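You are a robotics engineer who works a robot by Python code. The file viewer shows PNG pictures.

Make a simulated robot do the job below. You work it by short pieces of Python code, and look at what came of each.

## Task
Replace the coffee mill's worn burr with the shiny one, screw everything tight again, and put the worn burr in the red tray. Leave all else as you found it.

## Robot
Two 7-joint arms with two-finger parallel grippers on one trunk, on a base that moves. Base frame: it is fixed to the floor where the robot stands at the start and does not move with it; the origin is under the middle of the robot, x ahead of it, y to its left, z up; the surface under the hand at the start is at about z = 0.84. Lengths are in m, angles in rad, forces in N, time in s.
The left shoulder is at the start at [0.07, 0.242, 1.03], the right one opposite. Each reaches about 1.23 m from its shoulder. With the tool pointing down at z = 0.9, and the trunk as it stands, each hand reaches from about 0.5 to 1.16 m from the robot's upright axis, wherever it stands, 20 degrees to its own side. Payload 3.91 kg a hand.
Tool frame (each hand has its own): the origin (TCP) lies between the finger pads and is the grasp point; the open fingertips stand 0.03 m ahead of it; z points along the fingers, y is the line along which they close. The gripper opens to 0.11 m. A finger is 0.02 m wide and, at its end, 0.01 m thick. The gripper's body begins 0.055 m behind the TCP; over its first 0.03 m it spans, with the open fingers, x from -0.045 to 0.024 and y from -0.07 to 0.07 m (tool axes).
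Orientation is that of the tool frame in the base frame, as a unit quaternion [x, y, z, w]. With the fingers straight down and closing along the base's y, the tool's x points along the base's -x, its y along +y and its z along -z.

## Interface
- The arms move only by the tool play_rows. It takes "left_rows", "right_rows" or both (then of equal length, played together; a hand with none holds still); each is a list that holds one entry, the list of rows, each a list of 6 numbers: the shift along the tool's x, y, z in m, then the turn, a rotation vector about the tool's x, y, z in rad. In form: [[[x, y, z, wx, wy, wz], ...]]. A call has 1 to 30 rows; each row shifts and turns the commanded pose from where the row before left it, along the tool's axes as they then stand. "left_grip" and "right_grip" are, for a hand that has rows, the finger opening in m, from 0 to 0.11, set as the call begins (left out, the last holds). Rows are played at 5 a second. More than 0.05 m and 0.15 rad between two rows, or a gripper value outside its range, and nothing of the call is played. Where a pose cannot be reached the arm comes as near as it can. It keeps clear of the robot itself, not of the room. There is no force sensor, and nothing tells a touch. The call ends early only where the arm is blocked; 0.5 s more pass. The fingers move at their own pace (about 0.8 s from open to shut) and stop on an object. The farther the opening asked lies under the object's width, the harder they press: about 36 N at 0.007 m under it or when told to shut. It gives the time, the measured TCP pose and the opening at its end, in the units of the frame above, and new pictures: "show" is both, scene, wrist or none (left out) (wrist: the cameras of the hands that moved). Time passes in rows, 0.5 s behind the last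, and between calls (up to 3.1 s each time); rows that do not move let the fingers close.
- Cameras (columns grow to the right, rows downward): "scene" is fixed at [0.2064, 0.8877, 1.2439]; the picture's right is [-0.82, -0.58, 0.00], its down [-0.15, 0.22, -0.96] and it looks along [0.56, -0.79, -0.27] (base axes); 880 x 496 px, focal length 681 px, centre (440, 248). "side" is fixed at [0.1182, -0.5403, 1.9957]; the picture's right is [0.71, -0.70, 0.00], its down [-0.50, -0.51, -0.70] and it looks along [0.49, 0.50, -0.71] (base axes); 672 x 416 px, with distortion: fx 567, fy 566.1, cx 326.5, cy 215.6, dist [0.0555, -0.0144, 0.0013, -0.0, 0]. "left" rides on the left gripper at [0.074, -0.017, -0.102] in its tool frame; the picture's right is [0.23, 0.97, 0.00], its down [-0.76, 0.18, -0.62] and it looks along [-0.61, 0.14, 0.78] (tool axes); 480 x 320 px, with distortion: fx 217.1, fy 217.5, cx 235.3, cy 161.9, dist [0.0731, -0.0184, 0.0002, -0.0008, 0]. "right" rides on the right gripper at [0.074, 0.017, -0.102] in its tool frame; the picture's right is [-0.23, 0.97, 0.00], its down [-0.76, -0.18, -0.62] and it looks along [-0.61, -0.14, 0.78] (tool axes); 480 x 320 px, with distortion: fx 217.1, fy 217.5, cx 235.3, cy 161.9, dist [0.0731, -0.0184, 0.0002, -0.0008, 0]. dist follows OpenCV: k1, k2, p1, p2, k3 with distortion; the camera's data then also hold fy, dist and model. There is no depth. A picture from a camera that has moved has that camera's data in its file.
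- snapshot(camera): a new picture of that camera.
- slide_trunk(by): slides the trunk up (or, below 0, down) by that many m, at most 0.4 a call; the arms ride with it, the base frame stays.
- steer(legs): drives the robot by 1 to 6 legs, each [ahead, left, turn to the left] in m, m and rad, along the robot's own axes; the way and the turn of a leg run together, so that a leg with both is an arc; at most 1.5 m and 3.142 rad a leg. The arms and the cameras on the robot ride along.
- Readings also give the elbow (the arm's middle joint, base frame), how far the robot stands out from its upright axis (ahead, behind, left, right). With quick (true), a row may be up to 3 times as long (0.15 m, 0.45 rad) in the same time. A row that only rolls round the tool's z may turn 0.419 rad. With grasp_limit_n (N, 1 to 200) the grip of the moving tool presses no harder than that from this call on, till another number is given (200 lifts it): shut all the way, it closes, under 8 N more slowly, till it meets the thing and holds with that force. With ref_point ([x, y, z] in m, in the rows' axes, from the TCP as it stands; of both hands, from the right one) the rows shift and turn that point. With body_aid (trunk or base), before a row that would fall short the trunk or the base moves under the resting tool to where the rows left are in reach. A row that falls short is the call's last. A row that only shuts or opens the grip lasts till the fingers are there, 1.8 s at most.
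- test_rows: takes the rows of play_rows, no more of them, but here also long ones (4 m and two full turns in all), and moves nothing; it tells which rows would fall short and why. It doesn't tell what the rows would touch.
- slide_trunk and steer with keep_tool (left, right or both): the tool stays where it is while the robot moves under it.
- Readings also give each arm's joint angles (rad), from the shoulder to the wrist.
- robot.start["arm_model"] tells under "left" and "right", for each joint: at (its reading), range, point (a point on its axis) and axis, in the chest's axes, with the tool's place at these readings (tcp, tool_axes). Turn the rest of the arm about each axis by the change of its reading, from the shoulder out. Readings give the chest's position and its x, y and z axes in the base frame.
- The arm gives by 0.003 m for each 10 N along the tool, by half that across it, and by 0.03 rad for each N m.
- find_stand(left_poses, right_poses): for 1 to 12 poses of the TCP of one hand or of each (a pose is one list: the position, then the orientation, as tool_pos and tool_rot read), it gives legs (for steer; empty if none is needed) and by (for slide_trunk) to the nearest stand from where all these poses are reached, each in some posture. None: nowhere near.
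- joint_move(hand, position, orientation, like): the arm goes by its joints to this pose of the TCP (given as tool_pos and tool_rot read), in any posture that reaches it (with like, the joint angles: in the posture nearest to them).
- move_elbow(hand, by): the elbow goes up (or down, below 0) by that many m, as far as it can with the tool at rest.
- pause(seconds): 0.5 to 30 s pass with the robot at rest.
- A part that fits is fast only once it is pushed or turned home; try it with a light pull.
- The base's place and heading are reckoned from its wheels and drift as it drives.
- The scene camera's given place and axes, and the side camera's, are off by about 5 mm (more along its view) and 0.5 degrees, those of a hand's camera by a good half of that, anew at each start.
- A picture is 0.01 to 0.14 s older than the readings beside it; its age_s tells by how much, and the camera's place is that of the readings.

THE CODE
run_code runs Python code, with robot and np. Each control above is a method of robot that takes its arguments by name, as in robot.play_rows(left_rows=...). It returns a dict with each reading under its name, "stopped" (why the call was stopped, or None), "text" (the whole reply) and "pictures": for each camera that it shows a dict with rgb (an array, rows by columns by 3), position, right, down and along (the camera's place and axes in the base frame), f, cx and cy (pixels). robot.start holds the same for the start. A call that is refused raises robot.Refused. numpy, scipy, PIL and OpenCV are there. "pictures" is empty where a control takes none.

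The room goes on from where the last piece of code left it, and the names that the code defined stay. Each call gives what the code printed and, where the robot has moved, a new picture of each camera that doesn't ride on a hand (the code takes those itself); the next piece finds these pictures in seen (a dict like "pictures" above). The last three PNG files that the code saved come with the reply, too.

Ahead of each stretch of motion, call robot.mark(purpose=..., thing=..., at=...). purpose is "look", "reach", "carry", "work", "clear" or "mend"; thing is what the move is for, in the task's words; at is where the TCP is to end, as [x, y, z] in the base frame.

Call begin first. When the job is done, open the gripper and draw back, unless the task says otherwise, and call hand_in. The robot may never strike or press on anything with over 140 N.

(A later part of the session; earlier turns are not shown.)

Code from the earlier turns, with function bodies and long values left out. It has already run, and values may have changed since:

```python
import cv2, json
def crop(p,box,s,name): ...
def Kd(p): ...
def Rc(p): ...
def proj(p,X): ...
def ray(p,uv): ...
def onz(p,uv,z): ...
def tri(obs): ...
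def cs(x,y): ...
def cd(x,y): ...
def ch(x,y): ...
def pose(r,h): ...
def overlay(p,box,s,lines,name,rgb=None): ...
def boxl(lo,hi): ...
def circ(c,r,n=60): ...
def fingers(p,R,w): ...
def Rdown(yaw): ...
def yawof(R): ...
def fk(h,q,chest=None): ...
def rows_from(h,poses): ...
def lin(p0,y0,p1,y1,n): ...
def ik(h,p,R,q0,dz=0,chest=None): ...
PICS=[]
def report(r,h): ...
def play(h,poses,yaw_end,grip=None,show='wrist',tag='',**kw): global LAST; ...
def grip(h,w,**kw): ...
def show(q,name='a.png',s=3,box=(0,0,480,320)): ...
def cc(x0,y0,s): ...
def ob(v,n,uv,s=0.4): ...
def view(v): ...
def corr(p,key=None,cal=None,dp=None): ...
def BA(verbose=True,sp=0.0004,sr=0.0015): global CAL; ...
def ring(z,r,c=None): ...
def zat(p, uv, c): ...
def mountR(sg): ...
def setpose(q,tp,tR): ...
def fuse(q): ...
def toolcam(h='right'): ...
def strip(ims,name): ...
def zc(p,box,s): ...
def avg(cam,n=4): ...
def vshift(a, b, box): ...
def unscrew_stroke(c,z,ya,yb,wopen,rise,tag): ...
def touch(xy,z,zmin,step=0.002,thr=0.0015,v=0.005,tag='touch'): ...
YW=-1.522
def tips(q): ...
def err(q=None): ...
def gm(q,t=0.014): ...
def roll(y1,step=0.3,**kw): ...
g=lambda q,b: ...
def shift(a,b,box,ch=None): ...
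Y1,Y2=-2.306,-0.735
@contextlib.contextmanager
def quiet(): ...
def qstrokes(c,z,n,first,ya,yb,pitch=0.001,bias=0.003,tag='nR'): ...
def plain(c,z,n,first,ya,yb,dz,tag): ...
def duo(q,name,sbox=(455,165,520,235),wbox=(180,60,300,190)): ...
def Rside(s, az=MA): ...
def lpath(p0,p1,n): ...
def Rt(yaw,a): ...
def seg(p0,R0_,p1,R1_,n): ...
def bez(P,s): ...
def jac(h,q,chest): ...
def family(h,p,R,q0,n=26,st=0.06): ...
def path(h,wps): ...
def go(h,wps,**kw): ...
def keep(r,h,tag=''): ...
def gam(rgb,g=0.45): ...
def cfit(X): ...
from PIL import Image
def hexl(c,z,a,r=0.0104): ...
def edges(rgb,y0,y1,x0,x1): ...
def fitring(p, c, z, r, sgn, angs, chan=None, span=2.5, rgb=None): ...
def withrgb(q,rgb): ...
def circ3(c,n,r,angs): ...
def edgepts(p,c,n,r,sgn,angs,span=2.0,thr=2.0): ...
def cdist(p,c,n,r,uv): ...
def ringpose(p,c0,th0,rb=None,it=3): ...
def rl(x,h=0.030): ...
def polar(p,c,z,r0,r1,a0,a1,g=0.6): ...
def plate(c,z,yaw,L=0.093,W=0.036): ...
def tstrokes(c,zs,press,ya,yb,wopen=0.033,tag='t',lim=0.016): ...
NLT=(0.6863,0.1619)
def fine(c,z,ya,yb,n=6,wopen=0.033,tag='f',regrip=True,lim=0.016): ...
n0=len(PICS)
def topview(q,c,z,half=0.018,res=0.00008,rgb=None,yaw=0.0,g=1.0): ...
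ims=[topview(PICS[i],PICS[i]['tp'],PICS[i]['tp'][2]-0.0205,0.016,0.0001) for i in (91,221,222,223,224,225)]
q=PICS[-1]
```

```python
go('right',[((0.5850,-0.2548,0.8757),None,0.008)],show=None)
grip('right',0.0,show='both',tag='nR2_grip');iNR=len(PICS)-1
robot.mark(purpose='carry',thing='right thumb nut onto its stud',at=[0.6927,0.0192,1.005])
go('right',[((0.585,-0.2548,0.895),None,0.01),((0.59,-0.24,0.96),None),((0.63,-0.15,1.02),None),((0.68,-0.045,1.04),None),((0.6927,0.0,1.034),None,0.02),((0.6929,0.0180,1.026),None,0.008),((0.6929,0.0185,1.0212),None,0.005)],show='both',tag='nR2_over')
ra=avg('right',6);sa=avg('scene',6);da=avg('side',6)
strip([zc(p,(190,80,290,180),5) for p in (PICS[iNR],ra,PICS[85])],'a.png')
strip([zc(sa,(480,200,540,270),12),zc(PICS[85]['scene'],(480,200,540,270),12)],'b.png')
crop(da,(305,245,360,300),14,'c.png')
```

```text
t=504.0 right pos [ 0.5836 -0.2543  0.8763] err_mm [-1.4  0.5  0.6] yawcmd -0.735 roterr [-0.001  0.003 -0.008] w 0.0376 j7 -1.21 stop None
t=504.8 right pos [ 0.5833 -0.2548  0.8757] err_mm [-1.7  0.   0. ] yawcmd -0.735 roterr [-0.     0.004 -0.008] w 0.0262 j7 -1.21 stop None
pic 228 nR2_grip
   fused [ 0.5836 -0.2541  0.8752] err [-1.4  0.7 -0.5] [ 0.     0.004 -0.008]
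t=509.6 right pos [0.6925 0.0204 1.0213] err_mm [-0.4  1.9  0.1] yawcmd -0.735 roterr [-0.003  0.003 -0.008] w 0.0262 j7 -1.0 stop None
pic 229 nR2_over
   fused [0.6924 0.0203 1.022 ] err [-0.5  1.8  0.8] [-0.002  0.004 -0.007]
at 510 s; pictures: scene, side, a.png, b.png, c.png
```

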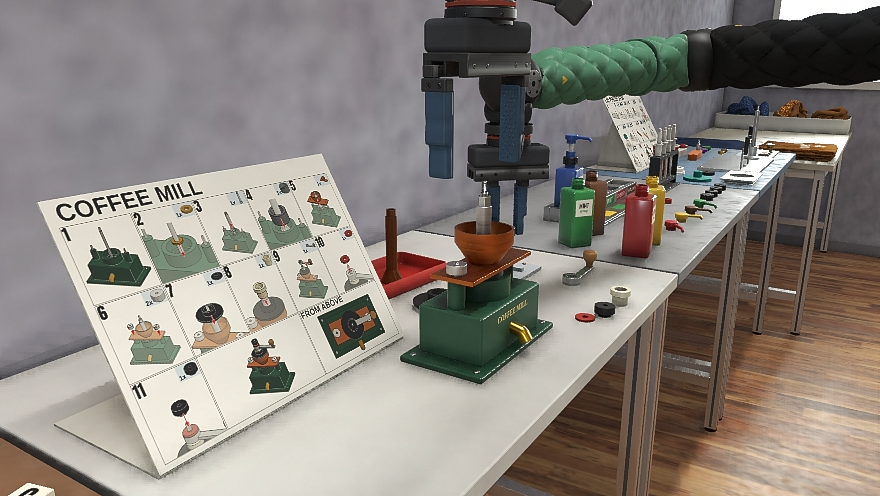

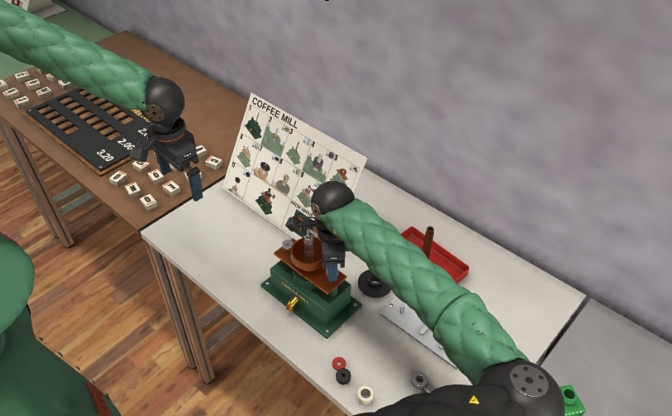

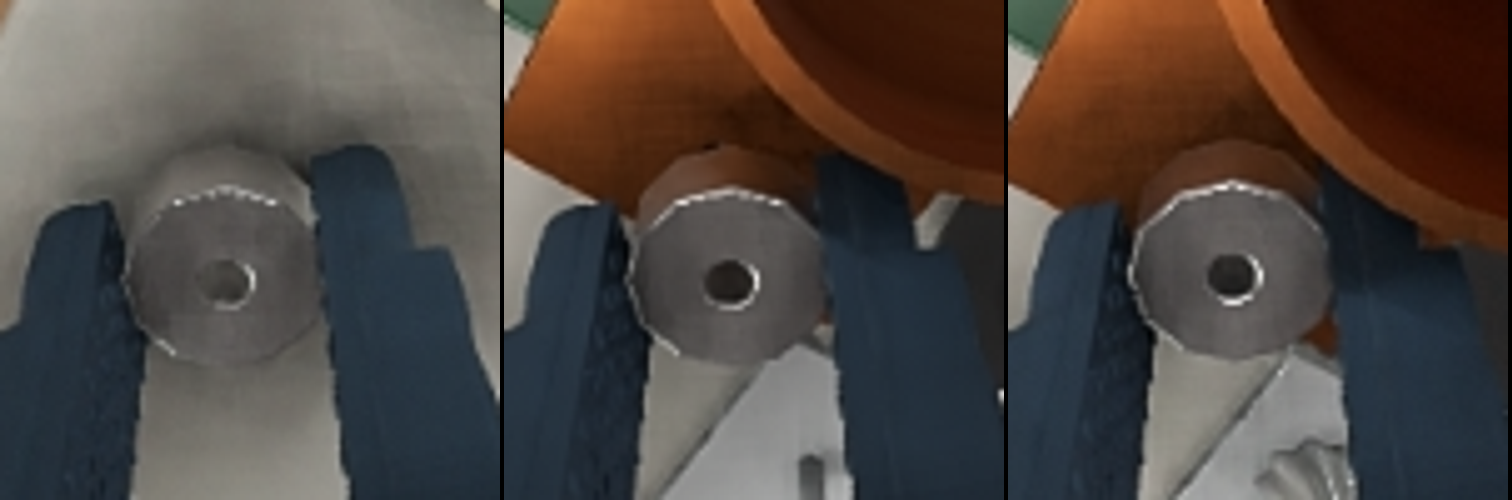

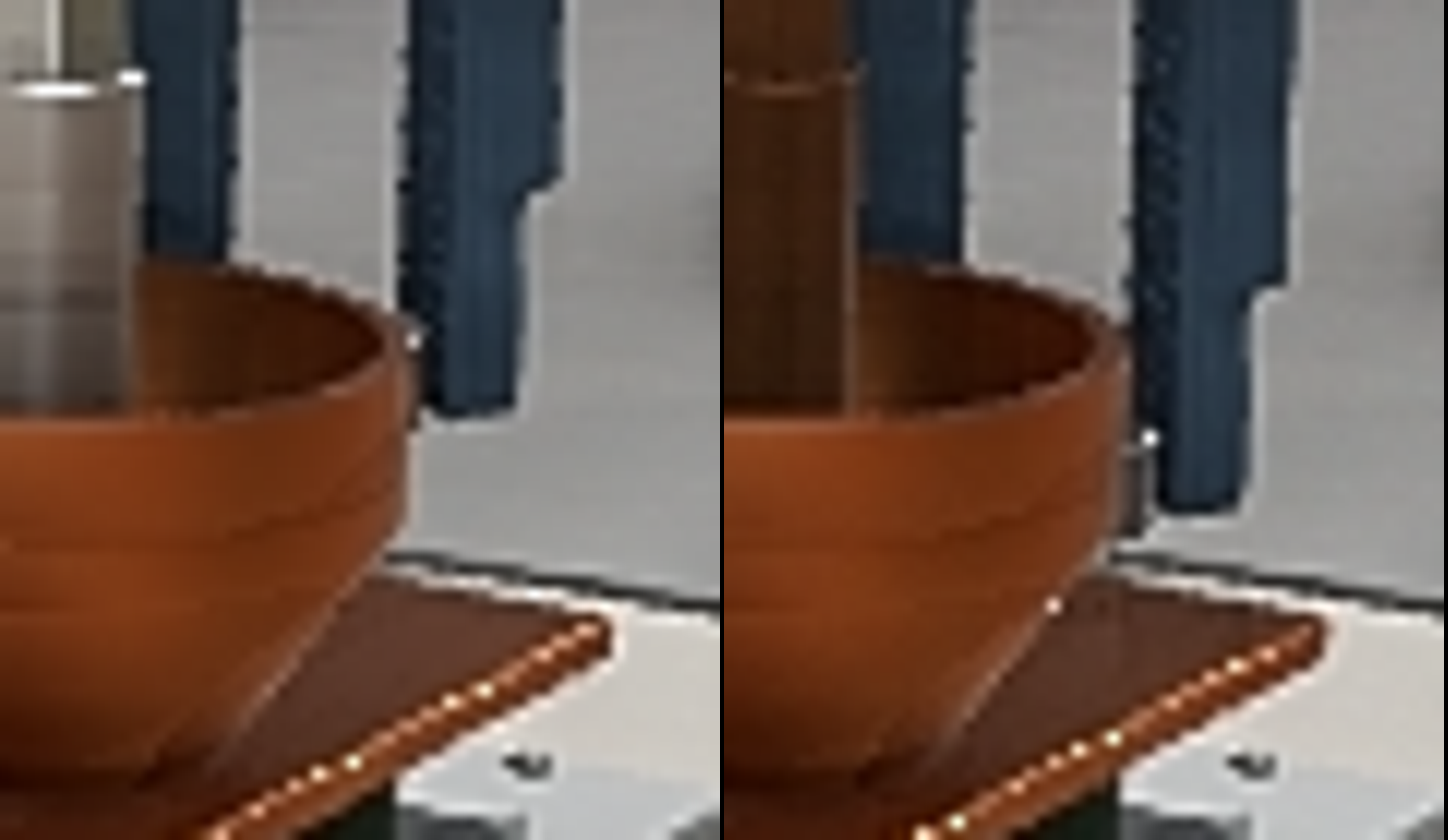

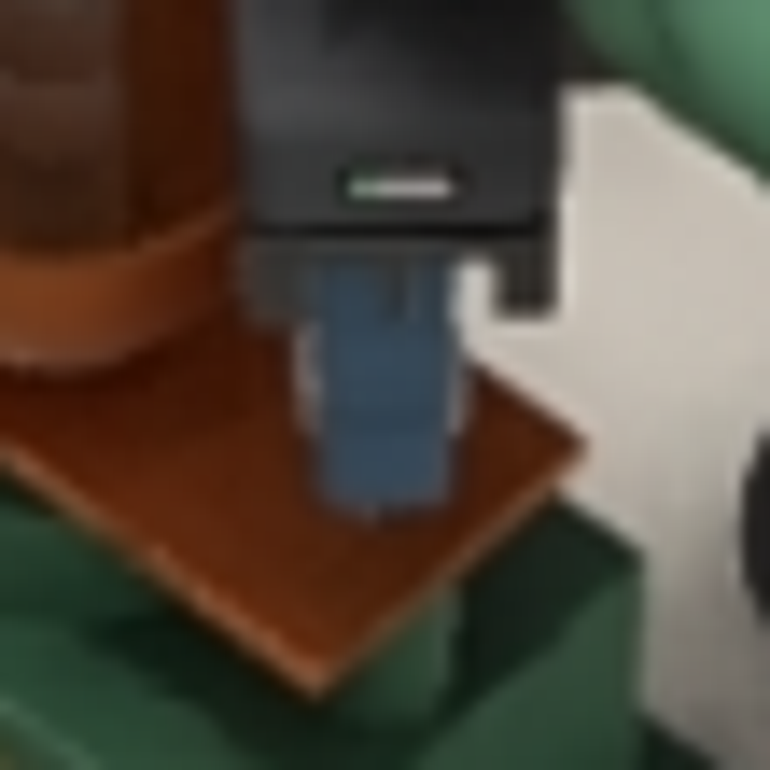

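```python
go('right',[((0.6928,0.0172,1.0195),None,0.004),((0.6928,0.0175,1.0128),None,0.0025)],show='both',tag='nR2_in1')
if err()[2]<0.0016:
    go('right',[((0.6928,0.0183,1.0015),None,0.003)],show='both',tag='nR2_in2')
strip([zc(p,(190,80,290,180),5) for p in (PICS[229],PICS[-1],PICS[83])],'a.png')
```

```text
t=510.6 right pos [0.6919 0.018  1.0137] err_mm [-0.9  0.5  0.9] yawcmd -0.735 roterr [-0.003  0.003 -0.008] w 0.0262 j7 -1.002 stop None
pic 230 nR2_in1
   fused [0.692  0.0186 1.0142] err [-0.8  1.1  1.4] [-0.002  0.004 -0.007]
t=511.6 right pos [0.692  0.0198 1.0051] err_mm [-0.8  1.5  3.6] yawcmd -0.735 roterr [-0.002  0.005 -0.006] w 0.0262 j7 -1.002 stop None
pic 231 nR2_in2
   fused [0.6921 0.0195 1.0059] err [-0.7  1.2  4.4] [-0.002  0.005 -0.006]
at 512 s; pictures: scene, side, a.png
```

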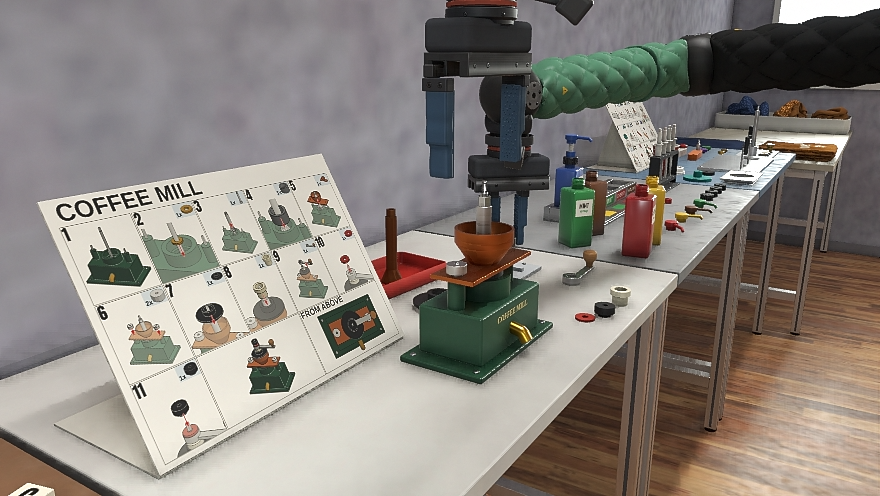

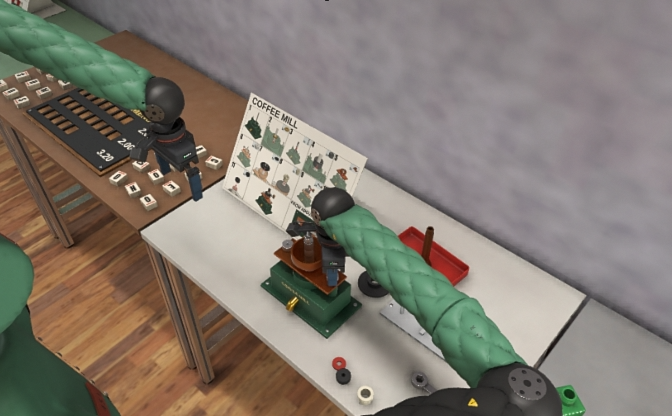

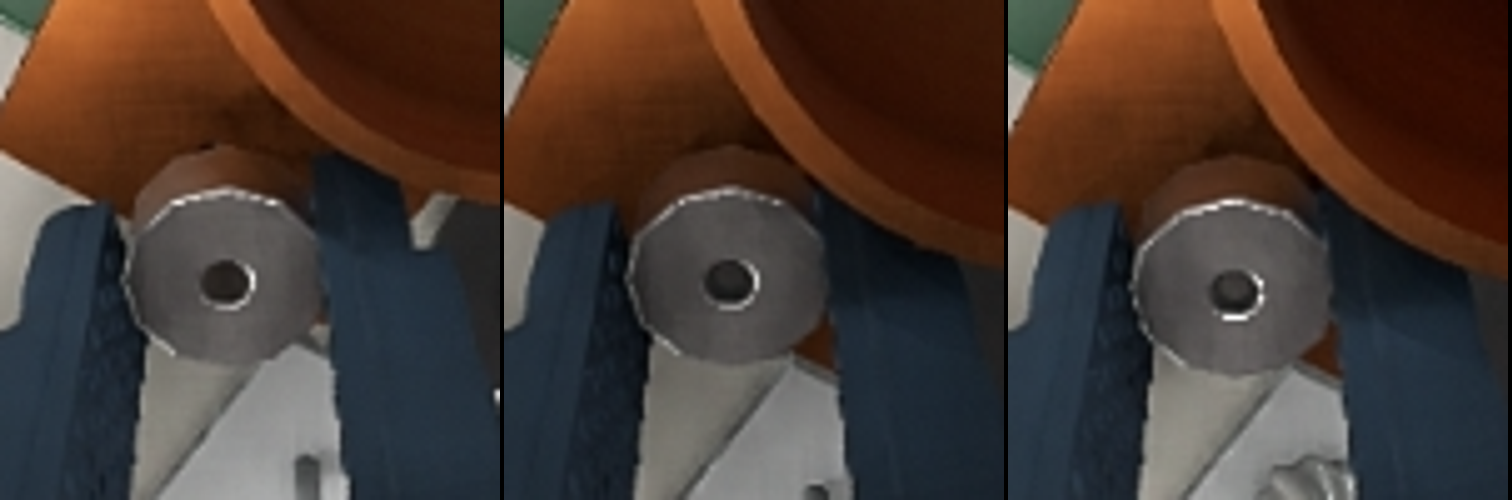

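```python
robot.mark(purpose='work',thing='screw the right thumb nut tight',at=[0.6927,0.0188,1.0005])
NRT=(0.6928,0.0186)
go('right',[((*NRT,1.0025),None),(None,Y1)],show='both',tag='nR2_t0')
n0=len(PICS)
tstrokes(NRT,[1.0025,1.001,1.0005,1.0005],[0.0015,0.0015,0.001,0.0],Y2,Y1,tag='nR2')
ii=(231,n0,n0+2,n0+4,n0+6)
strip([zc(PICS[i]['scene'],(505,225,535,255),10) for i in ii],'b.png')
strip([zc(PICS[i],(205,100,265,165),5) for i in ii],'a.png')
```

```text
t=513.1 right pos [0.6939 0.0185 1.0052] err_mm [ 1.1 -0.1  2.7] yawcmd -2.306 roterr [-0.002  0.004 -0.004] w 0.0262 j7 0.559 stop None
pic 232 nR2_t0
   fused [0.6932 0.0192 1.0054] err [0.4 0.6 2.9] [-0.002  0.003 -0.004]
z 1.0025 w 0.0261->0.026 closed [0.6912 0.0198 1.0023] end [0.6947 0.0194 1.002 ] dz -0.3 [ 0.     0.002 -0.003] 234
z 1.0010 w 0.0263->0.0262 closed [0.6923 0.019  1.0013] end [0.6929 0.0194 1.0012] dz -0.1 [-0.003  0.003 -0.004] 236
z 1.0005 w 0.0265->0.0264 closed [0.6915 0.0198 1.0013] end [0.6933 0.0194 1.0015] dz 0.2 [ 0.     0.004 -0.004] 238
z 1.0005 w 0.0259->0.0258 closed [0.6913 0.02   1.0005] end [0.6944 0.0196 1.0002] dz -0.3 [ 0.001  0.001 -0.001] 240
at 529 s; pictures: scene, side, b.png, a.png
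```

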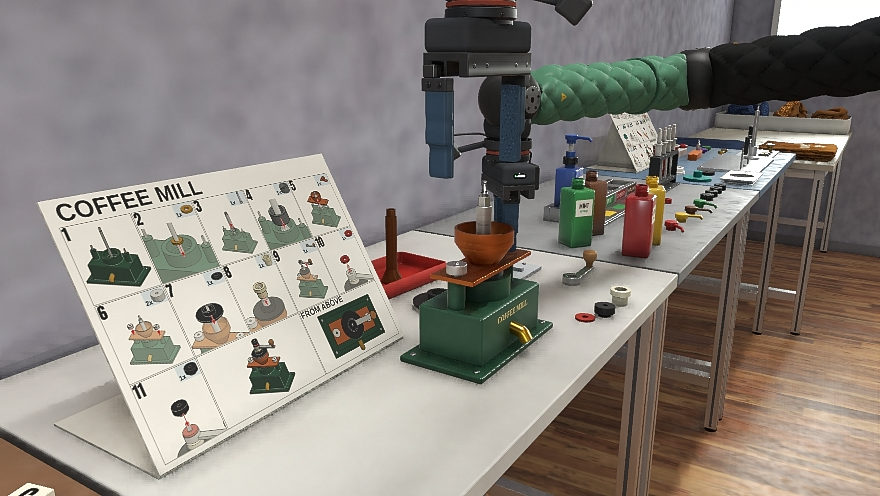

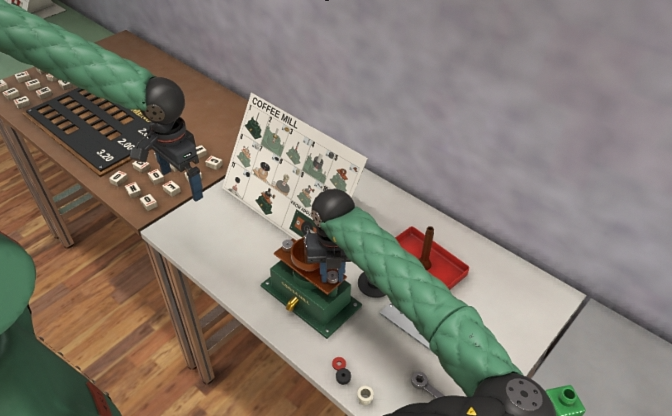

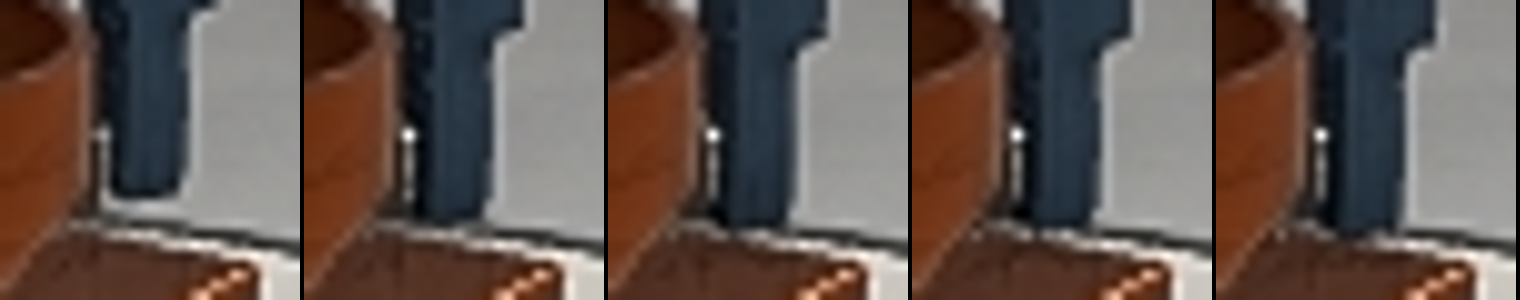

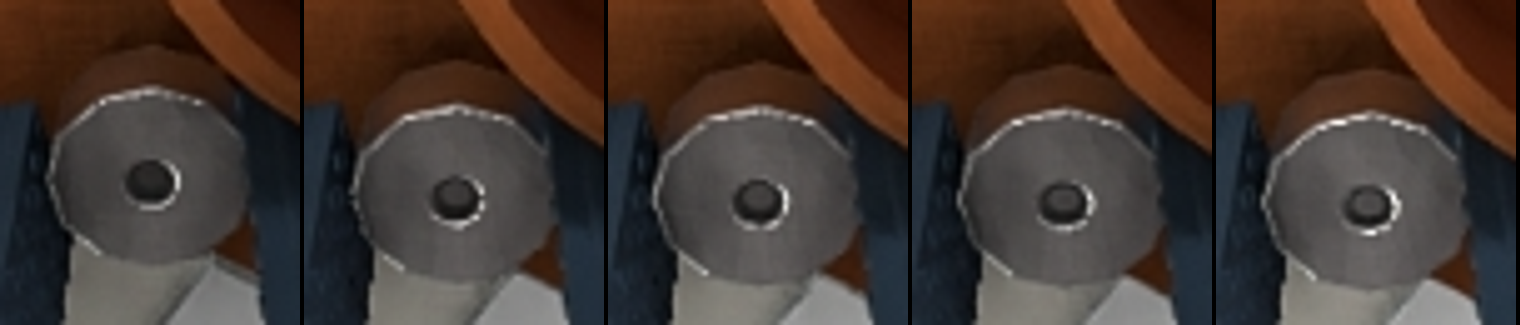

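```python
n1=len(PICS)
tstrokes(NRT,[1.0005]*4,[0]*4,Y2,Y1,tag='nR2')
ii=(n0,n0+6,n1+2,n1+6,67)
strip([zc(PICS[i]['scene'],(505,225,535,255),10) for i in ii],'b.png')
strip([zc(PICS[i],(205,100,265,165),5) for i in ii],'a.png')
```

```text
z 1.0005 w 0.0259->0.0258 closed [0.6913 0.0199 1.0007] end [0.6935 0.0201 0.9994] dz -1.2 [ 0.001  0.    -0.006] 242
z 1.0005 w 0.0263->0.0262 closed [0.6916 0.0199 1.001 ] end [0.6944 0.0199 1.0005] dz -0.5 [-0.     0.001 -0.01 ] 244
z 1.0005 w 0.0265->0.0264 closed [0.6928 0.0184 1.002 ] end [0.6932 0.0188 1.0009] dz -1.1 [-0.    -0.001 -0.005] 246
z 1.0005 w 0.0263->0.0263 closed [0.6916 0.0188 1.0007] end [0.6928 0.0194 0.9999] dz -0.7 [-0.003  0.004 -0.006] 248
at 545 s; pictures: scene, side, b.png, a.png
```

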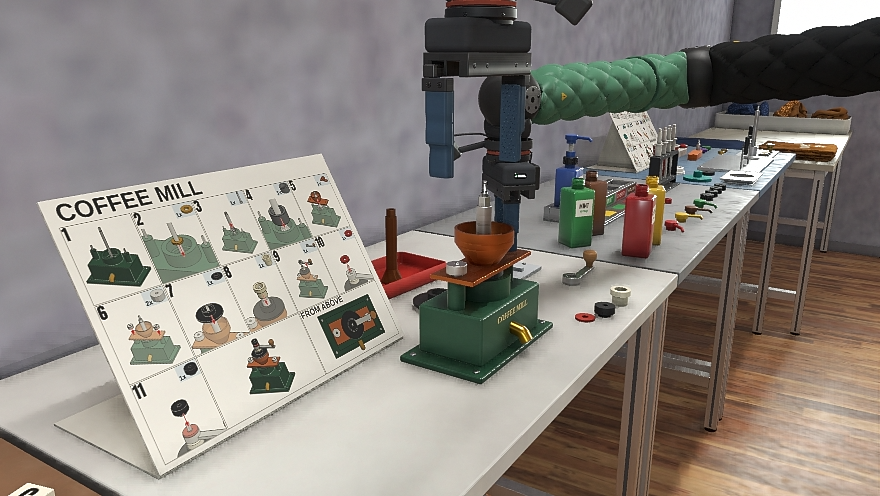

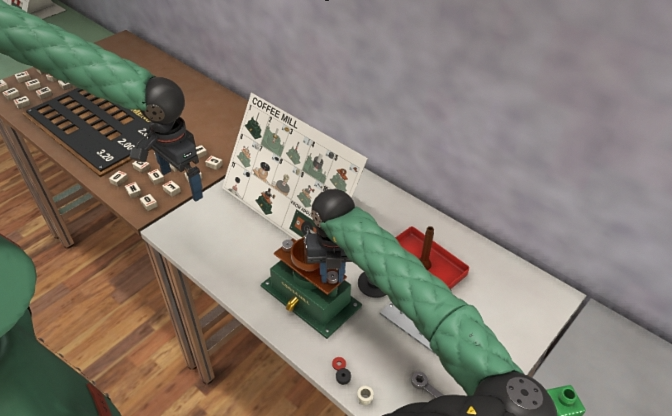

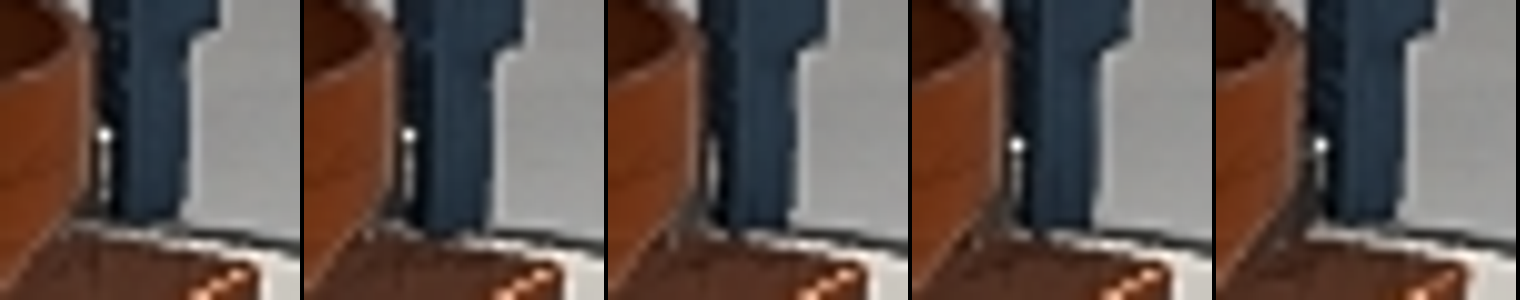

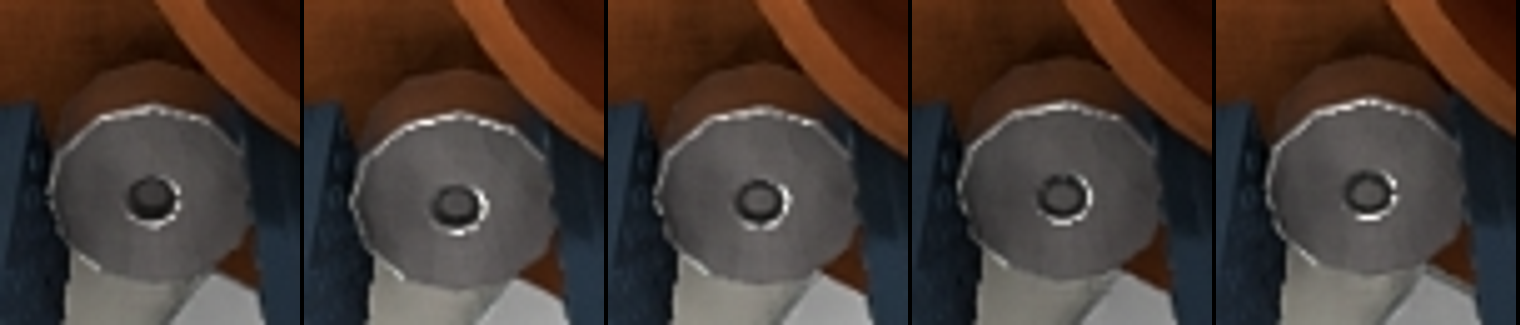

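```python
n1=len(PICS)
r=tstrokes(NRT,[1.0005]*7,[0]*7,Y2,Y1,tag='nR2',lim=0.009)
ii=(len(PICS)-4,len(PICS)-2,55,len(PICS)-1,54)
strip([zc(PICS[i],(205,100,265,165),5) for i in ii],'a.png')
```

```text
z 1.0005 w 0.0261->0.0261 closed [0.692  0.0194 0.9999] end [0.6936 0.0195 1.0008] dz 0.9 [-0.002  0.001 -0.004] 250
z 1.0005 w 0.0262->0.0262 closed [0.6928 0.019  1.0005] end [0.6931 0.0192 1.0006] dz 0.1 [-0.001  0.002 -0.005] 252
z 1.0005 w 0.0264->0.0264 closed [0.6924 0.0191 1.0015] end [0.6938 0.0203 1.    ] dz -1.5 [-0.002  0.001 -0.009] 254
z 1.0005 w 0.0264->0.0264 closed [0.6922 0.0196 1.0009] end [0.6932 0.0203 1.0011] dz 0.2 [-0.002  0.002 -0.007] 256
z 1.0005 w 0.0263->0.0263 closed [0.6921 0.0189 0.9996] end [0.694  0.0194 1.0002] dz 0.6 [ 0.001  0.001 -0.002] 258
z 1.0005 w 0.0262->0.0262 closed [0.6909 0.0194 1.0007] end [0.6934 0.0197 1.001 ] dz 0.2 [ 0.002  0.004 -0.002] 260
z 1.0005 w 0.0262->0.0262 closed [0.6915 0.0189 1.0004] end [0.693  0.0192 1.0013] dz 0.9 [ 0.    -0.002  0.002] 262
at 571 s; pictures: scene, side, a.png
```

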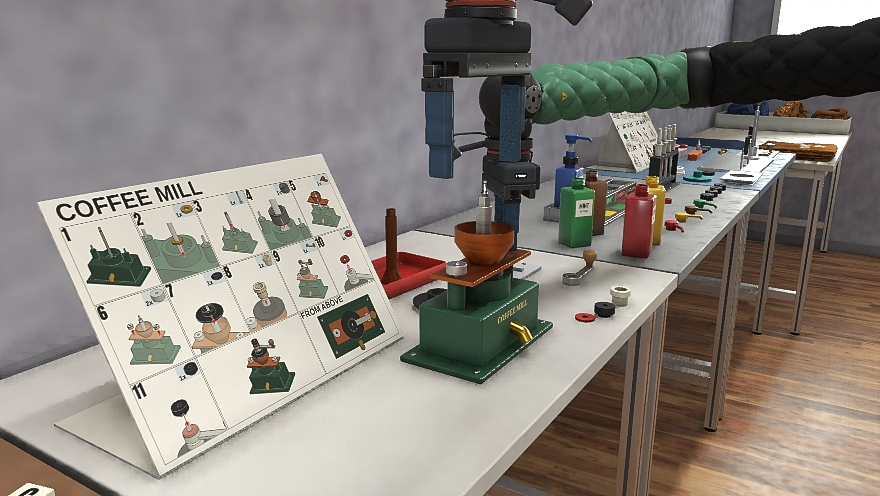

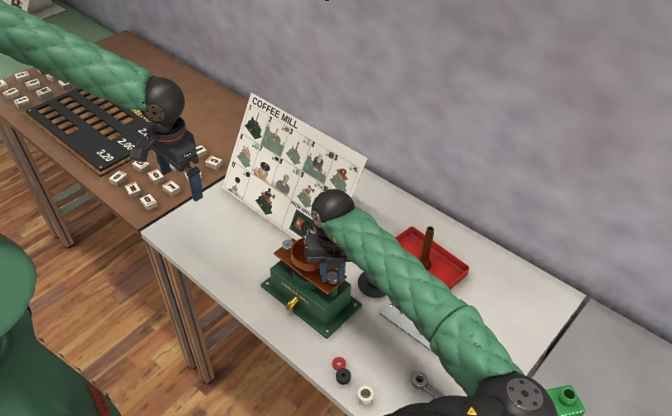

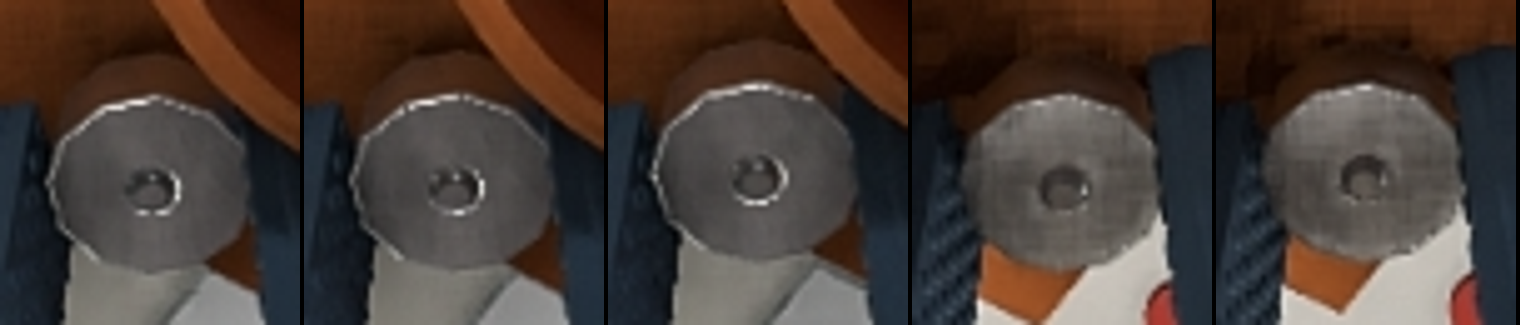

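```python
n0=len(PICS)
r=fine(NRT,1.0005,Y2,Y1,n=6,tag='nR2f')
def tv(ii,dz,half=0.016,res=0.0001,name='a.png',cols=3,sc=1.5):
    ims=[topview(PICS[i],PICS[i]['tp'],PICS[i]['tp'][2]-dz,half,res) for i in ii]
    for im in ims:
        h=im.shape[0]//2
        for a in range(0,360,30): cv2.line(im,(int(h+(h-20)*np.cos(np.radians(a))),int(h+(h-20)*np.sin(np.radians(a)))),(int(h+(h-5)*np.cos(np.radians(a))),int(h+(h-5)*np.sin(np.radians(a)))),(255,255,0),1)
    while len(ims)%cols: ims.append(np.zeros_like(ims[0]))
    I=Image.fromarray(np.vstack([np.hstack(ims[k:k+cols]) for k in range(0,len(ims),cols)]))
    I.resize((int(I.width*sc),int(I.height*sc)),Image.BICUBIC).save(name)
tv(range(n0,len(PICS)),0.0205)
```

```text
closed 0.0261 263
yaw -0.997 w 0.0261 [0.6919 0.0199 1.0007] [-0.006 -0.002  0.009] 264
yaw -1.259 w 0.0261 [0.6913 0.02   0.9997] [-0.008  0.003  0.012] 265
yaw -1.521 w 0.0266 [0.6921 0.0198 1.0001] [-0.003 -0.001  0.01 ] 266
resists
at 576 s; pictures: scene, side, a.png
```

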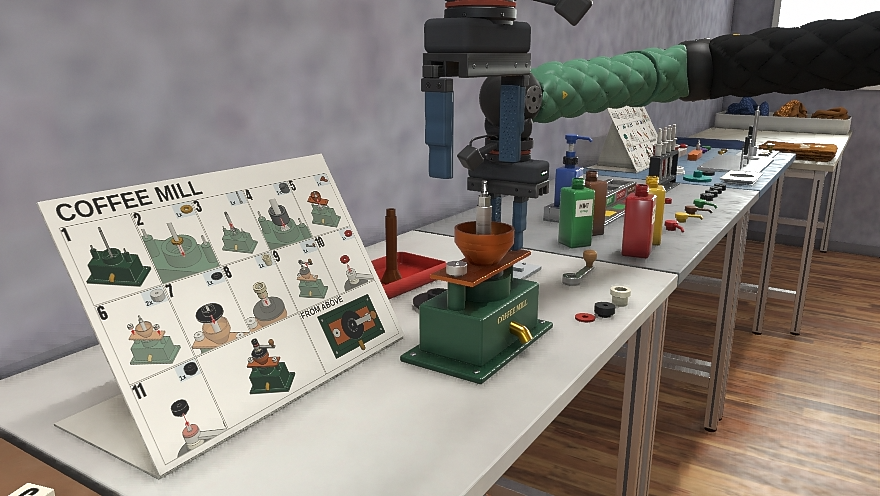

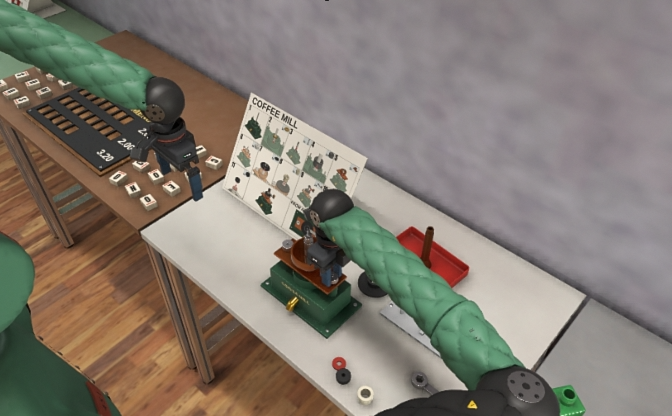

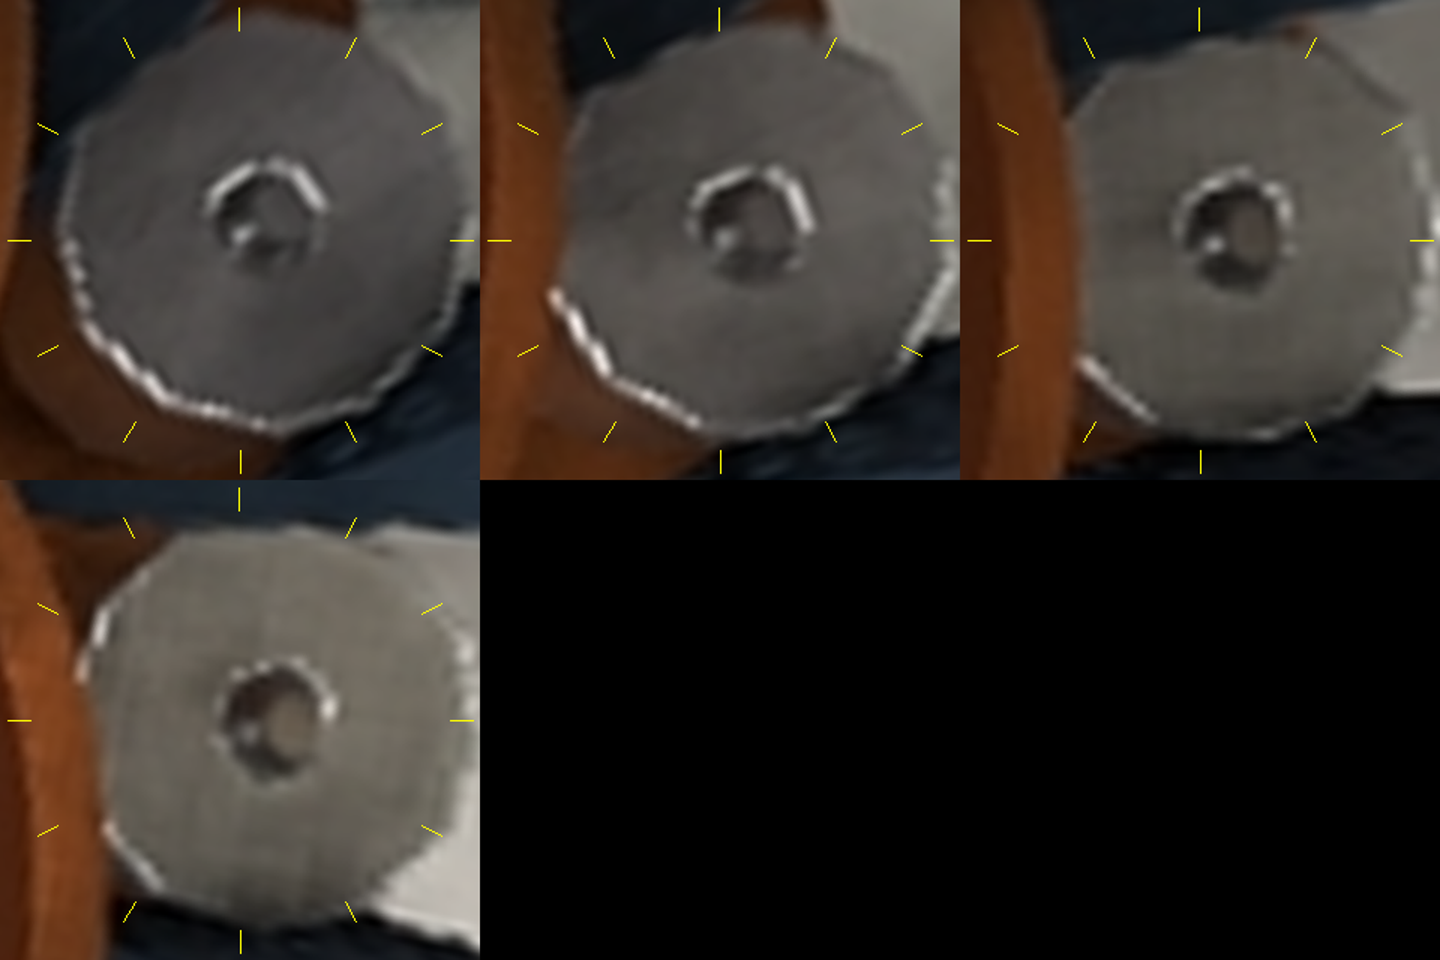

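```python
sa=avg('scene',10)
old=np.mean([PICS[i]['scene']['rgb'] for i in (55,57,59,61,63,65,67,69,71,73)],0)
old0=np.mean([PICS[i]['scene']['rgb'] for i in (44,45,46,47)],0)
box=(443,256,471,280)
strip([zc({'rgb':a.round().astype(np.uint8)},box,18) for a in (sa['rgb'].astype(float),old,old0)],'a.png')
for nm,a in (('now',sa['rgb'].astype(float)),('old',old),('old0',old0)):
    print(nm);print(np.round(a[258:278,451:460].mean((1,2))).astype(int))
for nm,i in (('q1',92),('q2',93),('q3',94),('t14',214),('t15',216),('t16',221)):
    print(nm);print(np.round(PICS[i]['scene']['rgb'][258:278,451:460].mean((1,2))).astype(int))
```

```text
now
[204 210 211  90 106 123 140  79 183 168 150 152 149 148 146 145 149  83
  46  39]
old
[204 212 200  84 104 131 141  76 181 162 144 145 143 142 141 141 146  76
  43  44]
old0
[ 82  81  84  75  92 126 130  61 176 165 146 147 145 145 144 145 150  78
  41  40]
q1
[201 198 175  78  77  89  81  66 191 149 136 138 136 136 135 135 141  55
  46  40]
q2
[201 205 149  78  76  95  76  64 218 129 135 136 134 136 136 137 141  44
  46  38]
q3
[202 210 116  81  78  83  73  67 214 132 136 138 136 135 135 139 134  37
  48  39]
t14
[202 206 151  76  75  94  75  66 211 125 130 134 132 134 135 138 140  42
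  47  38]
t15
[200 198 187  74  76  93  78  65 190 153 138 142 139 140 141 143 151  57
  41  36]
t16
[201 200 201  75  77  80  85  66 164 157 141 142 140 140 140 141 146  77
  38  38]
at 576 s; pictures: a.png
```

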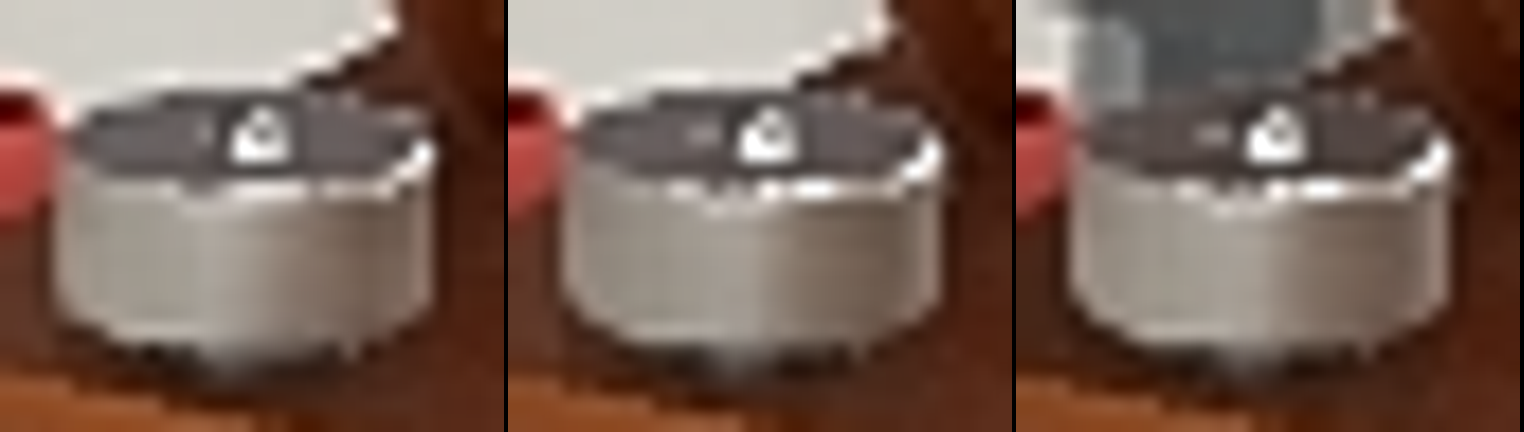

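```python
for i in range(34,48):
    q=PICS[i];print(i,q.get('tag'),q['tp'],q['cmd'][0],round(q['cmd'][1],3),np.round((q['tR']*Rdown(q['cmd'][1]).inv()).as_rotvec(),3),q['w'])
robot.mark(purpose='clear',thing='right thumb nut',at=[0.6928,0.0186,1.045])
grip('right',0.04,show=None)
go('right',[((0.6928,0.0175,1.04),YW,0.02)],show='both',tag='nR2_left')
robot.mark(purpose='reach',thing='lid',at=[0.8305,0.0,0.8813])
go('right',[((0.72,0.01,1.055),None),((0.80,0.0,1.03),None),((0.8305,0.0,0.97),None),((0.8305,0.0,0.905),None,0.022)],grip=0.054,show='both',tag='lid2_hover')
q=PICS[-1];overlay(corr(q),(150,40,320,200),5,[ring(0.862,0.0195,(0.8305,0.0))]+tips(q),'a.png')
strip([zc(PICS[i],(160,50,310,200),3.5) for i in (43,44,46)],'b.png')
```

```text
34 bush_pre [0.6893 0.0912 1.0667] [0.689  0.0906 1.0663] -1.522 [-0.001  0.004 -0.002] 0.0482
35 bush_grip [0.6892 0.091  1.0667] [0.689  0.0906 1.0663] -1.522 [-0.003  0.003 -0.001] 0.033
36 bush_lift [0.6883 0.0901 1.0784] [0.689  0.0906 1.078 ] -1.522 [-0.003  0.002 -0.001] 0.033
37 bush_up [0.687  0.0904 1.1512] [0.689  0.0906 1.152 ] -1.522 [-0.002  0.003 -0.002] 0.033
38 bush_hover [ 0.5849 -0.1903  0.9026] [ 0.585 -0.19   0.902] -1.522 [-0.002  0.003 -0.001] 0.033
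39 bush_down [ 0.5844 -0.1899  0.8896] [ 0.585  -0.19    0.8869] -1.522 [-0.002  0.005 -0.002] 0.033
40 bush_released [ 0.585  -0.1905  0.8872] [ 0.585  -0.19    0.8869] -1.522 [-0.003  0.003 -0.002] 0.0541
41 lid_above [0.6889 0.0898 1.0892] [0.689  0.0906 1.09  ] -1.522 [-0.002  0.003 -0.   ] 0.0541
42 lid_pre [0.6875 0.0902 1.0513] [0.689  0.0906 1.0518] -1.522 [-0.003  0.003 -0.001] 0.0541
43 lid_grip [0.6879 0.0902 1.051 ] [0.689  0.0906 1.0518] -1.522 [ 0.002 -0.001 -0.001] 0.039
44 lid_lift [0.6886 0.0897 1.0675] [0.6895 0.0906 1.068 ] -1.522 [-0.    -0.    -0.001] 0.039
45 lid_hover [ 0.8307 -0.0007  0.8928] [0.83  0.    0.893] -1.522 [ 0.     0.001 -0.002] 0.039
46 lid_down [0.8309 0.     0.882 ] [0.83   0.     0.8785] -1.522 [ 0.001 -0.001 -0.001] 0.039
47 lid_released [ 0.8307 -0.0005  0.8813] [0.83   0.     0.8785] -1.522 [ 0.001  0.001 -0.002] 0.0532
t=576.4 right pos [0.6918 0.021  1.0009] err_mm [-1.   2.4  0.4] yawcmd -1.521 roterr [-0.008 -0.     0.001] w 0.0396 j7 -0.22 stop None
t=577.3 right pos [0.6919 0.0192 1.0399] err_mm [-0.9  1.7 -0.1] yawcmd -1.522 roterr [-0.007 -0.002  0.002] w 0.0396 j7 -0.216 stop None
pic 267 nR2_left
   fused [0.6918 0.0194 1.0402] err [-1.   1.9  0.2] [-0.007 -0.001  0.002]
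t=579.4 right pos [0.8325 0.0026 0.9045] err_mm [ 2.   2.6 -0.5] yawcmd -1.522 roterr [-0.007  0.001  0.002] w 0.0534 j7 -0.504 stop None
pic 268 lid2_hover
   fused [0.832  0.0022 0.9047] err [ 1.5  2.2 -0.3] [-0.007  0.001  0.001]
at 579 s; pictures: scene, side, a.png, b.png
```

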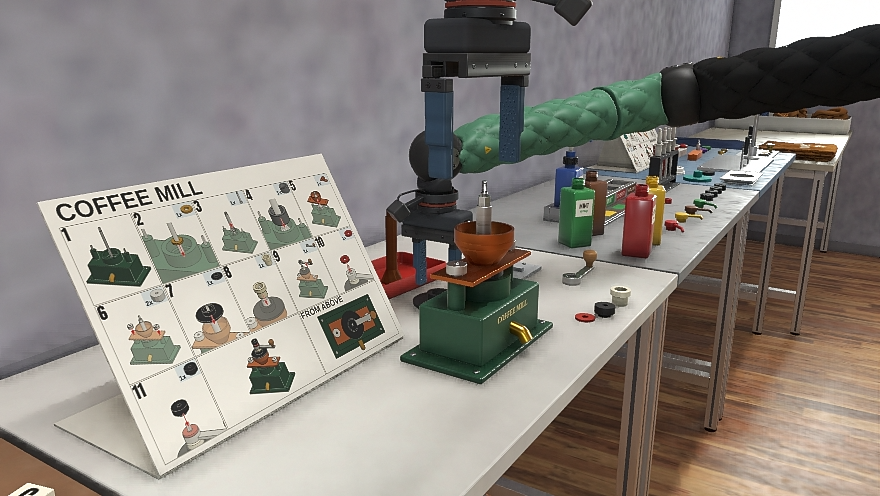

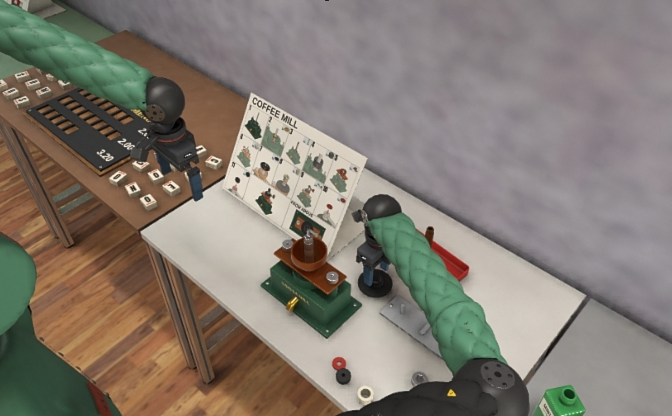

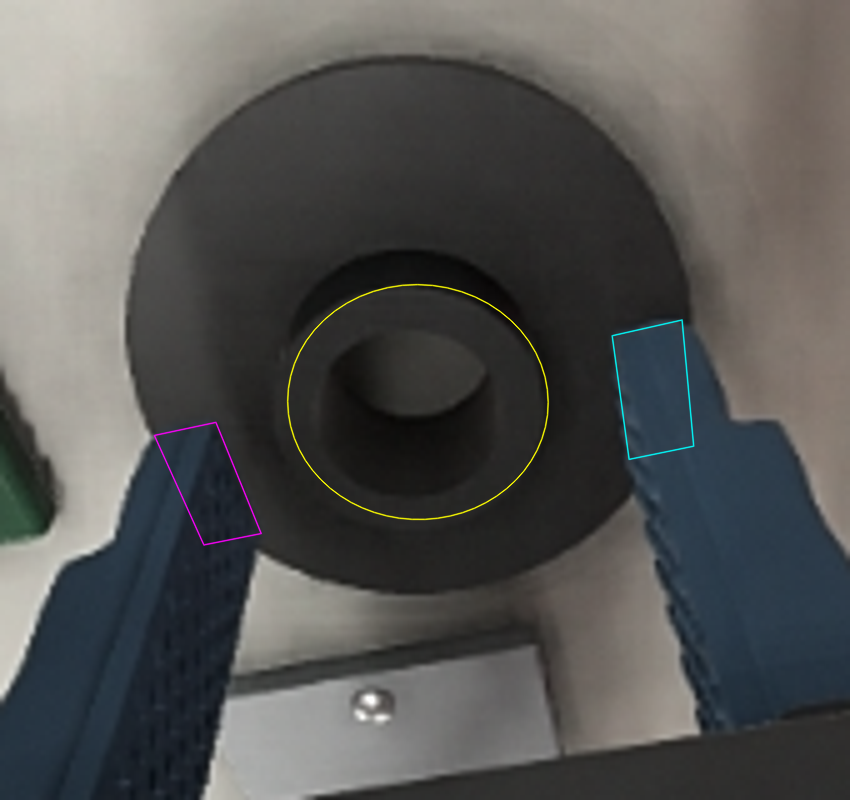

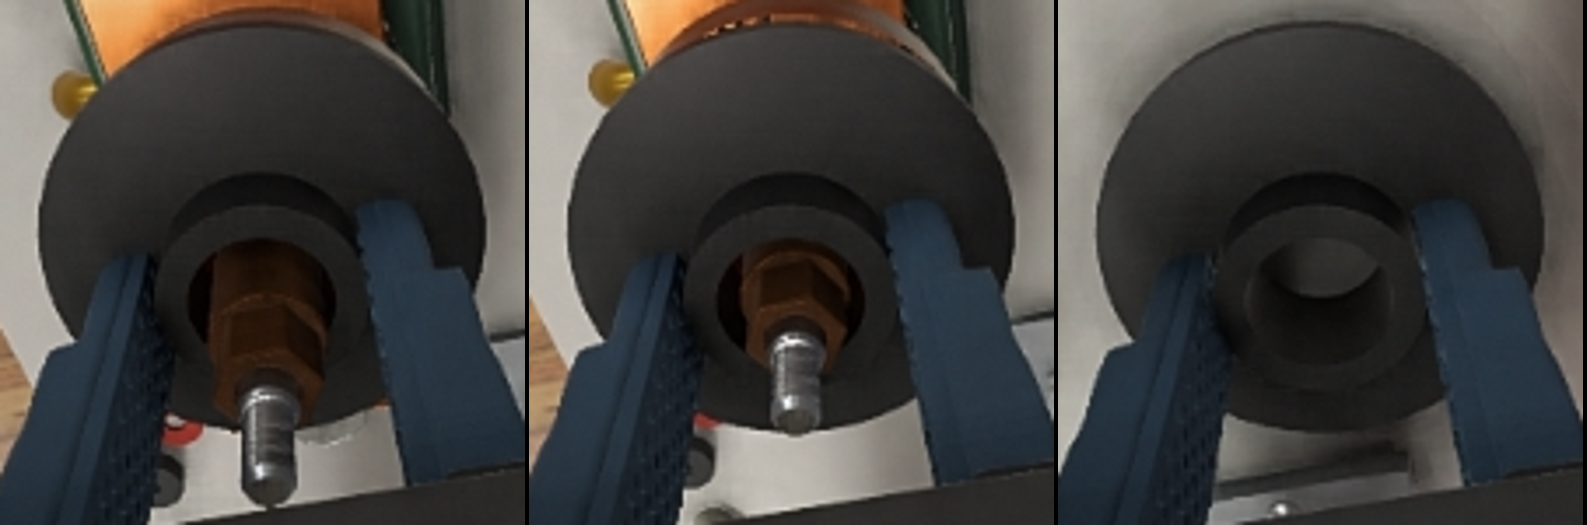

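```python
LP=(0.8293,-0.0013)
go('right',[((*LP,0.8828),None,0.008)],show='both',tag='lid2_around')
strip([gam(zc(PICS[i],(160,50,310,200),5),0.6) for i in (-1,46)],'b.png')
```

```text
t=580.5 right pos [0.8293 0.0013 0.8833] err_mm [0.  2.6 0.5] yawcmd -1.522 roterr [-0.007  0.001  0.002] w 0.0534 j7 -0.508 stop None
pic 269 lid2_around
   fused [0.829  0.0009 0.8833] err [-0.3  2.2  0.5] [-0.007  0.     0.001]
at 580 s; pictures: scene, side, b.png
```

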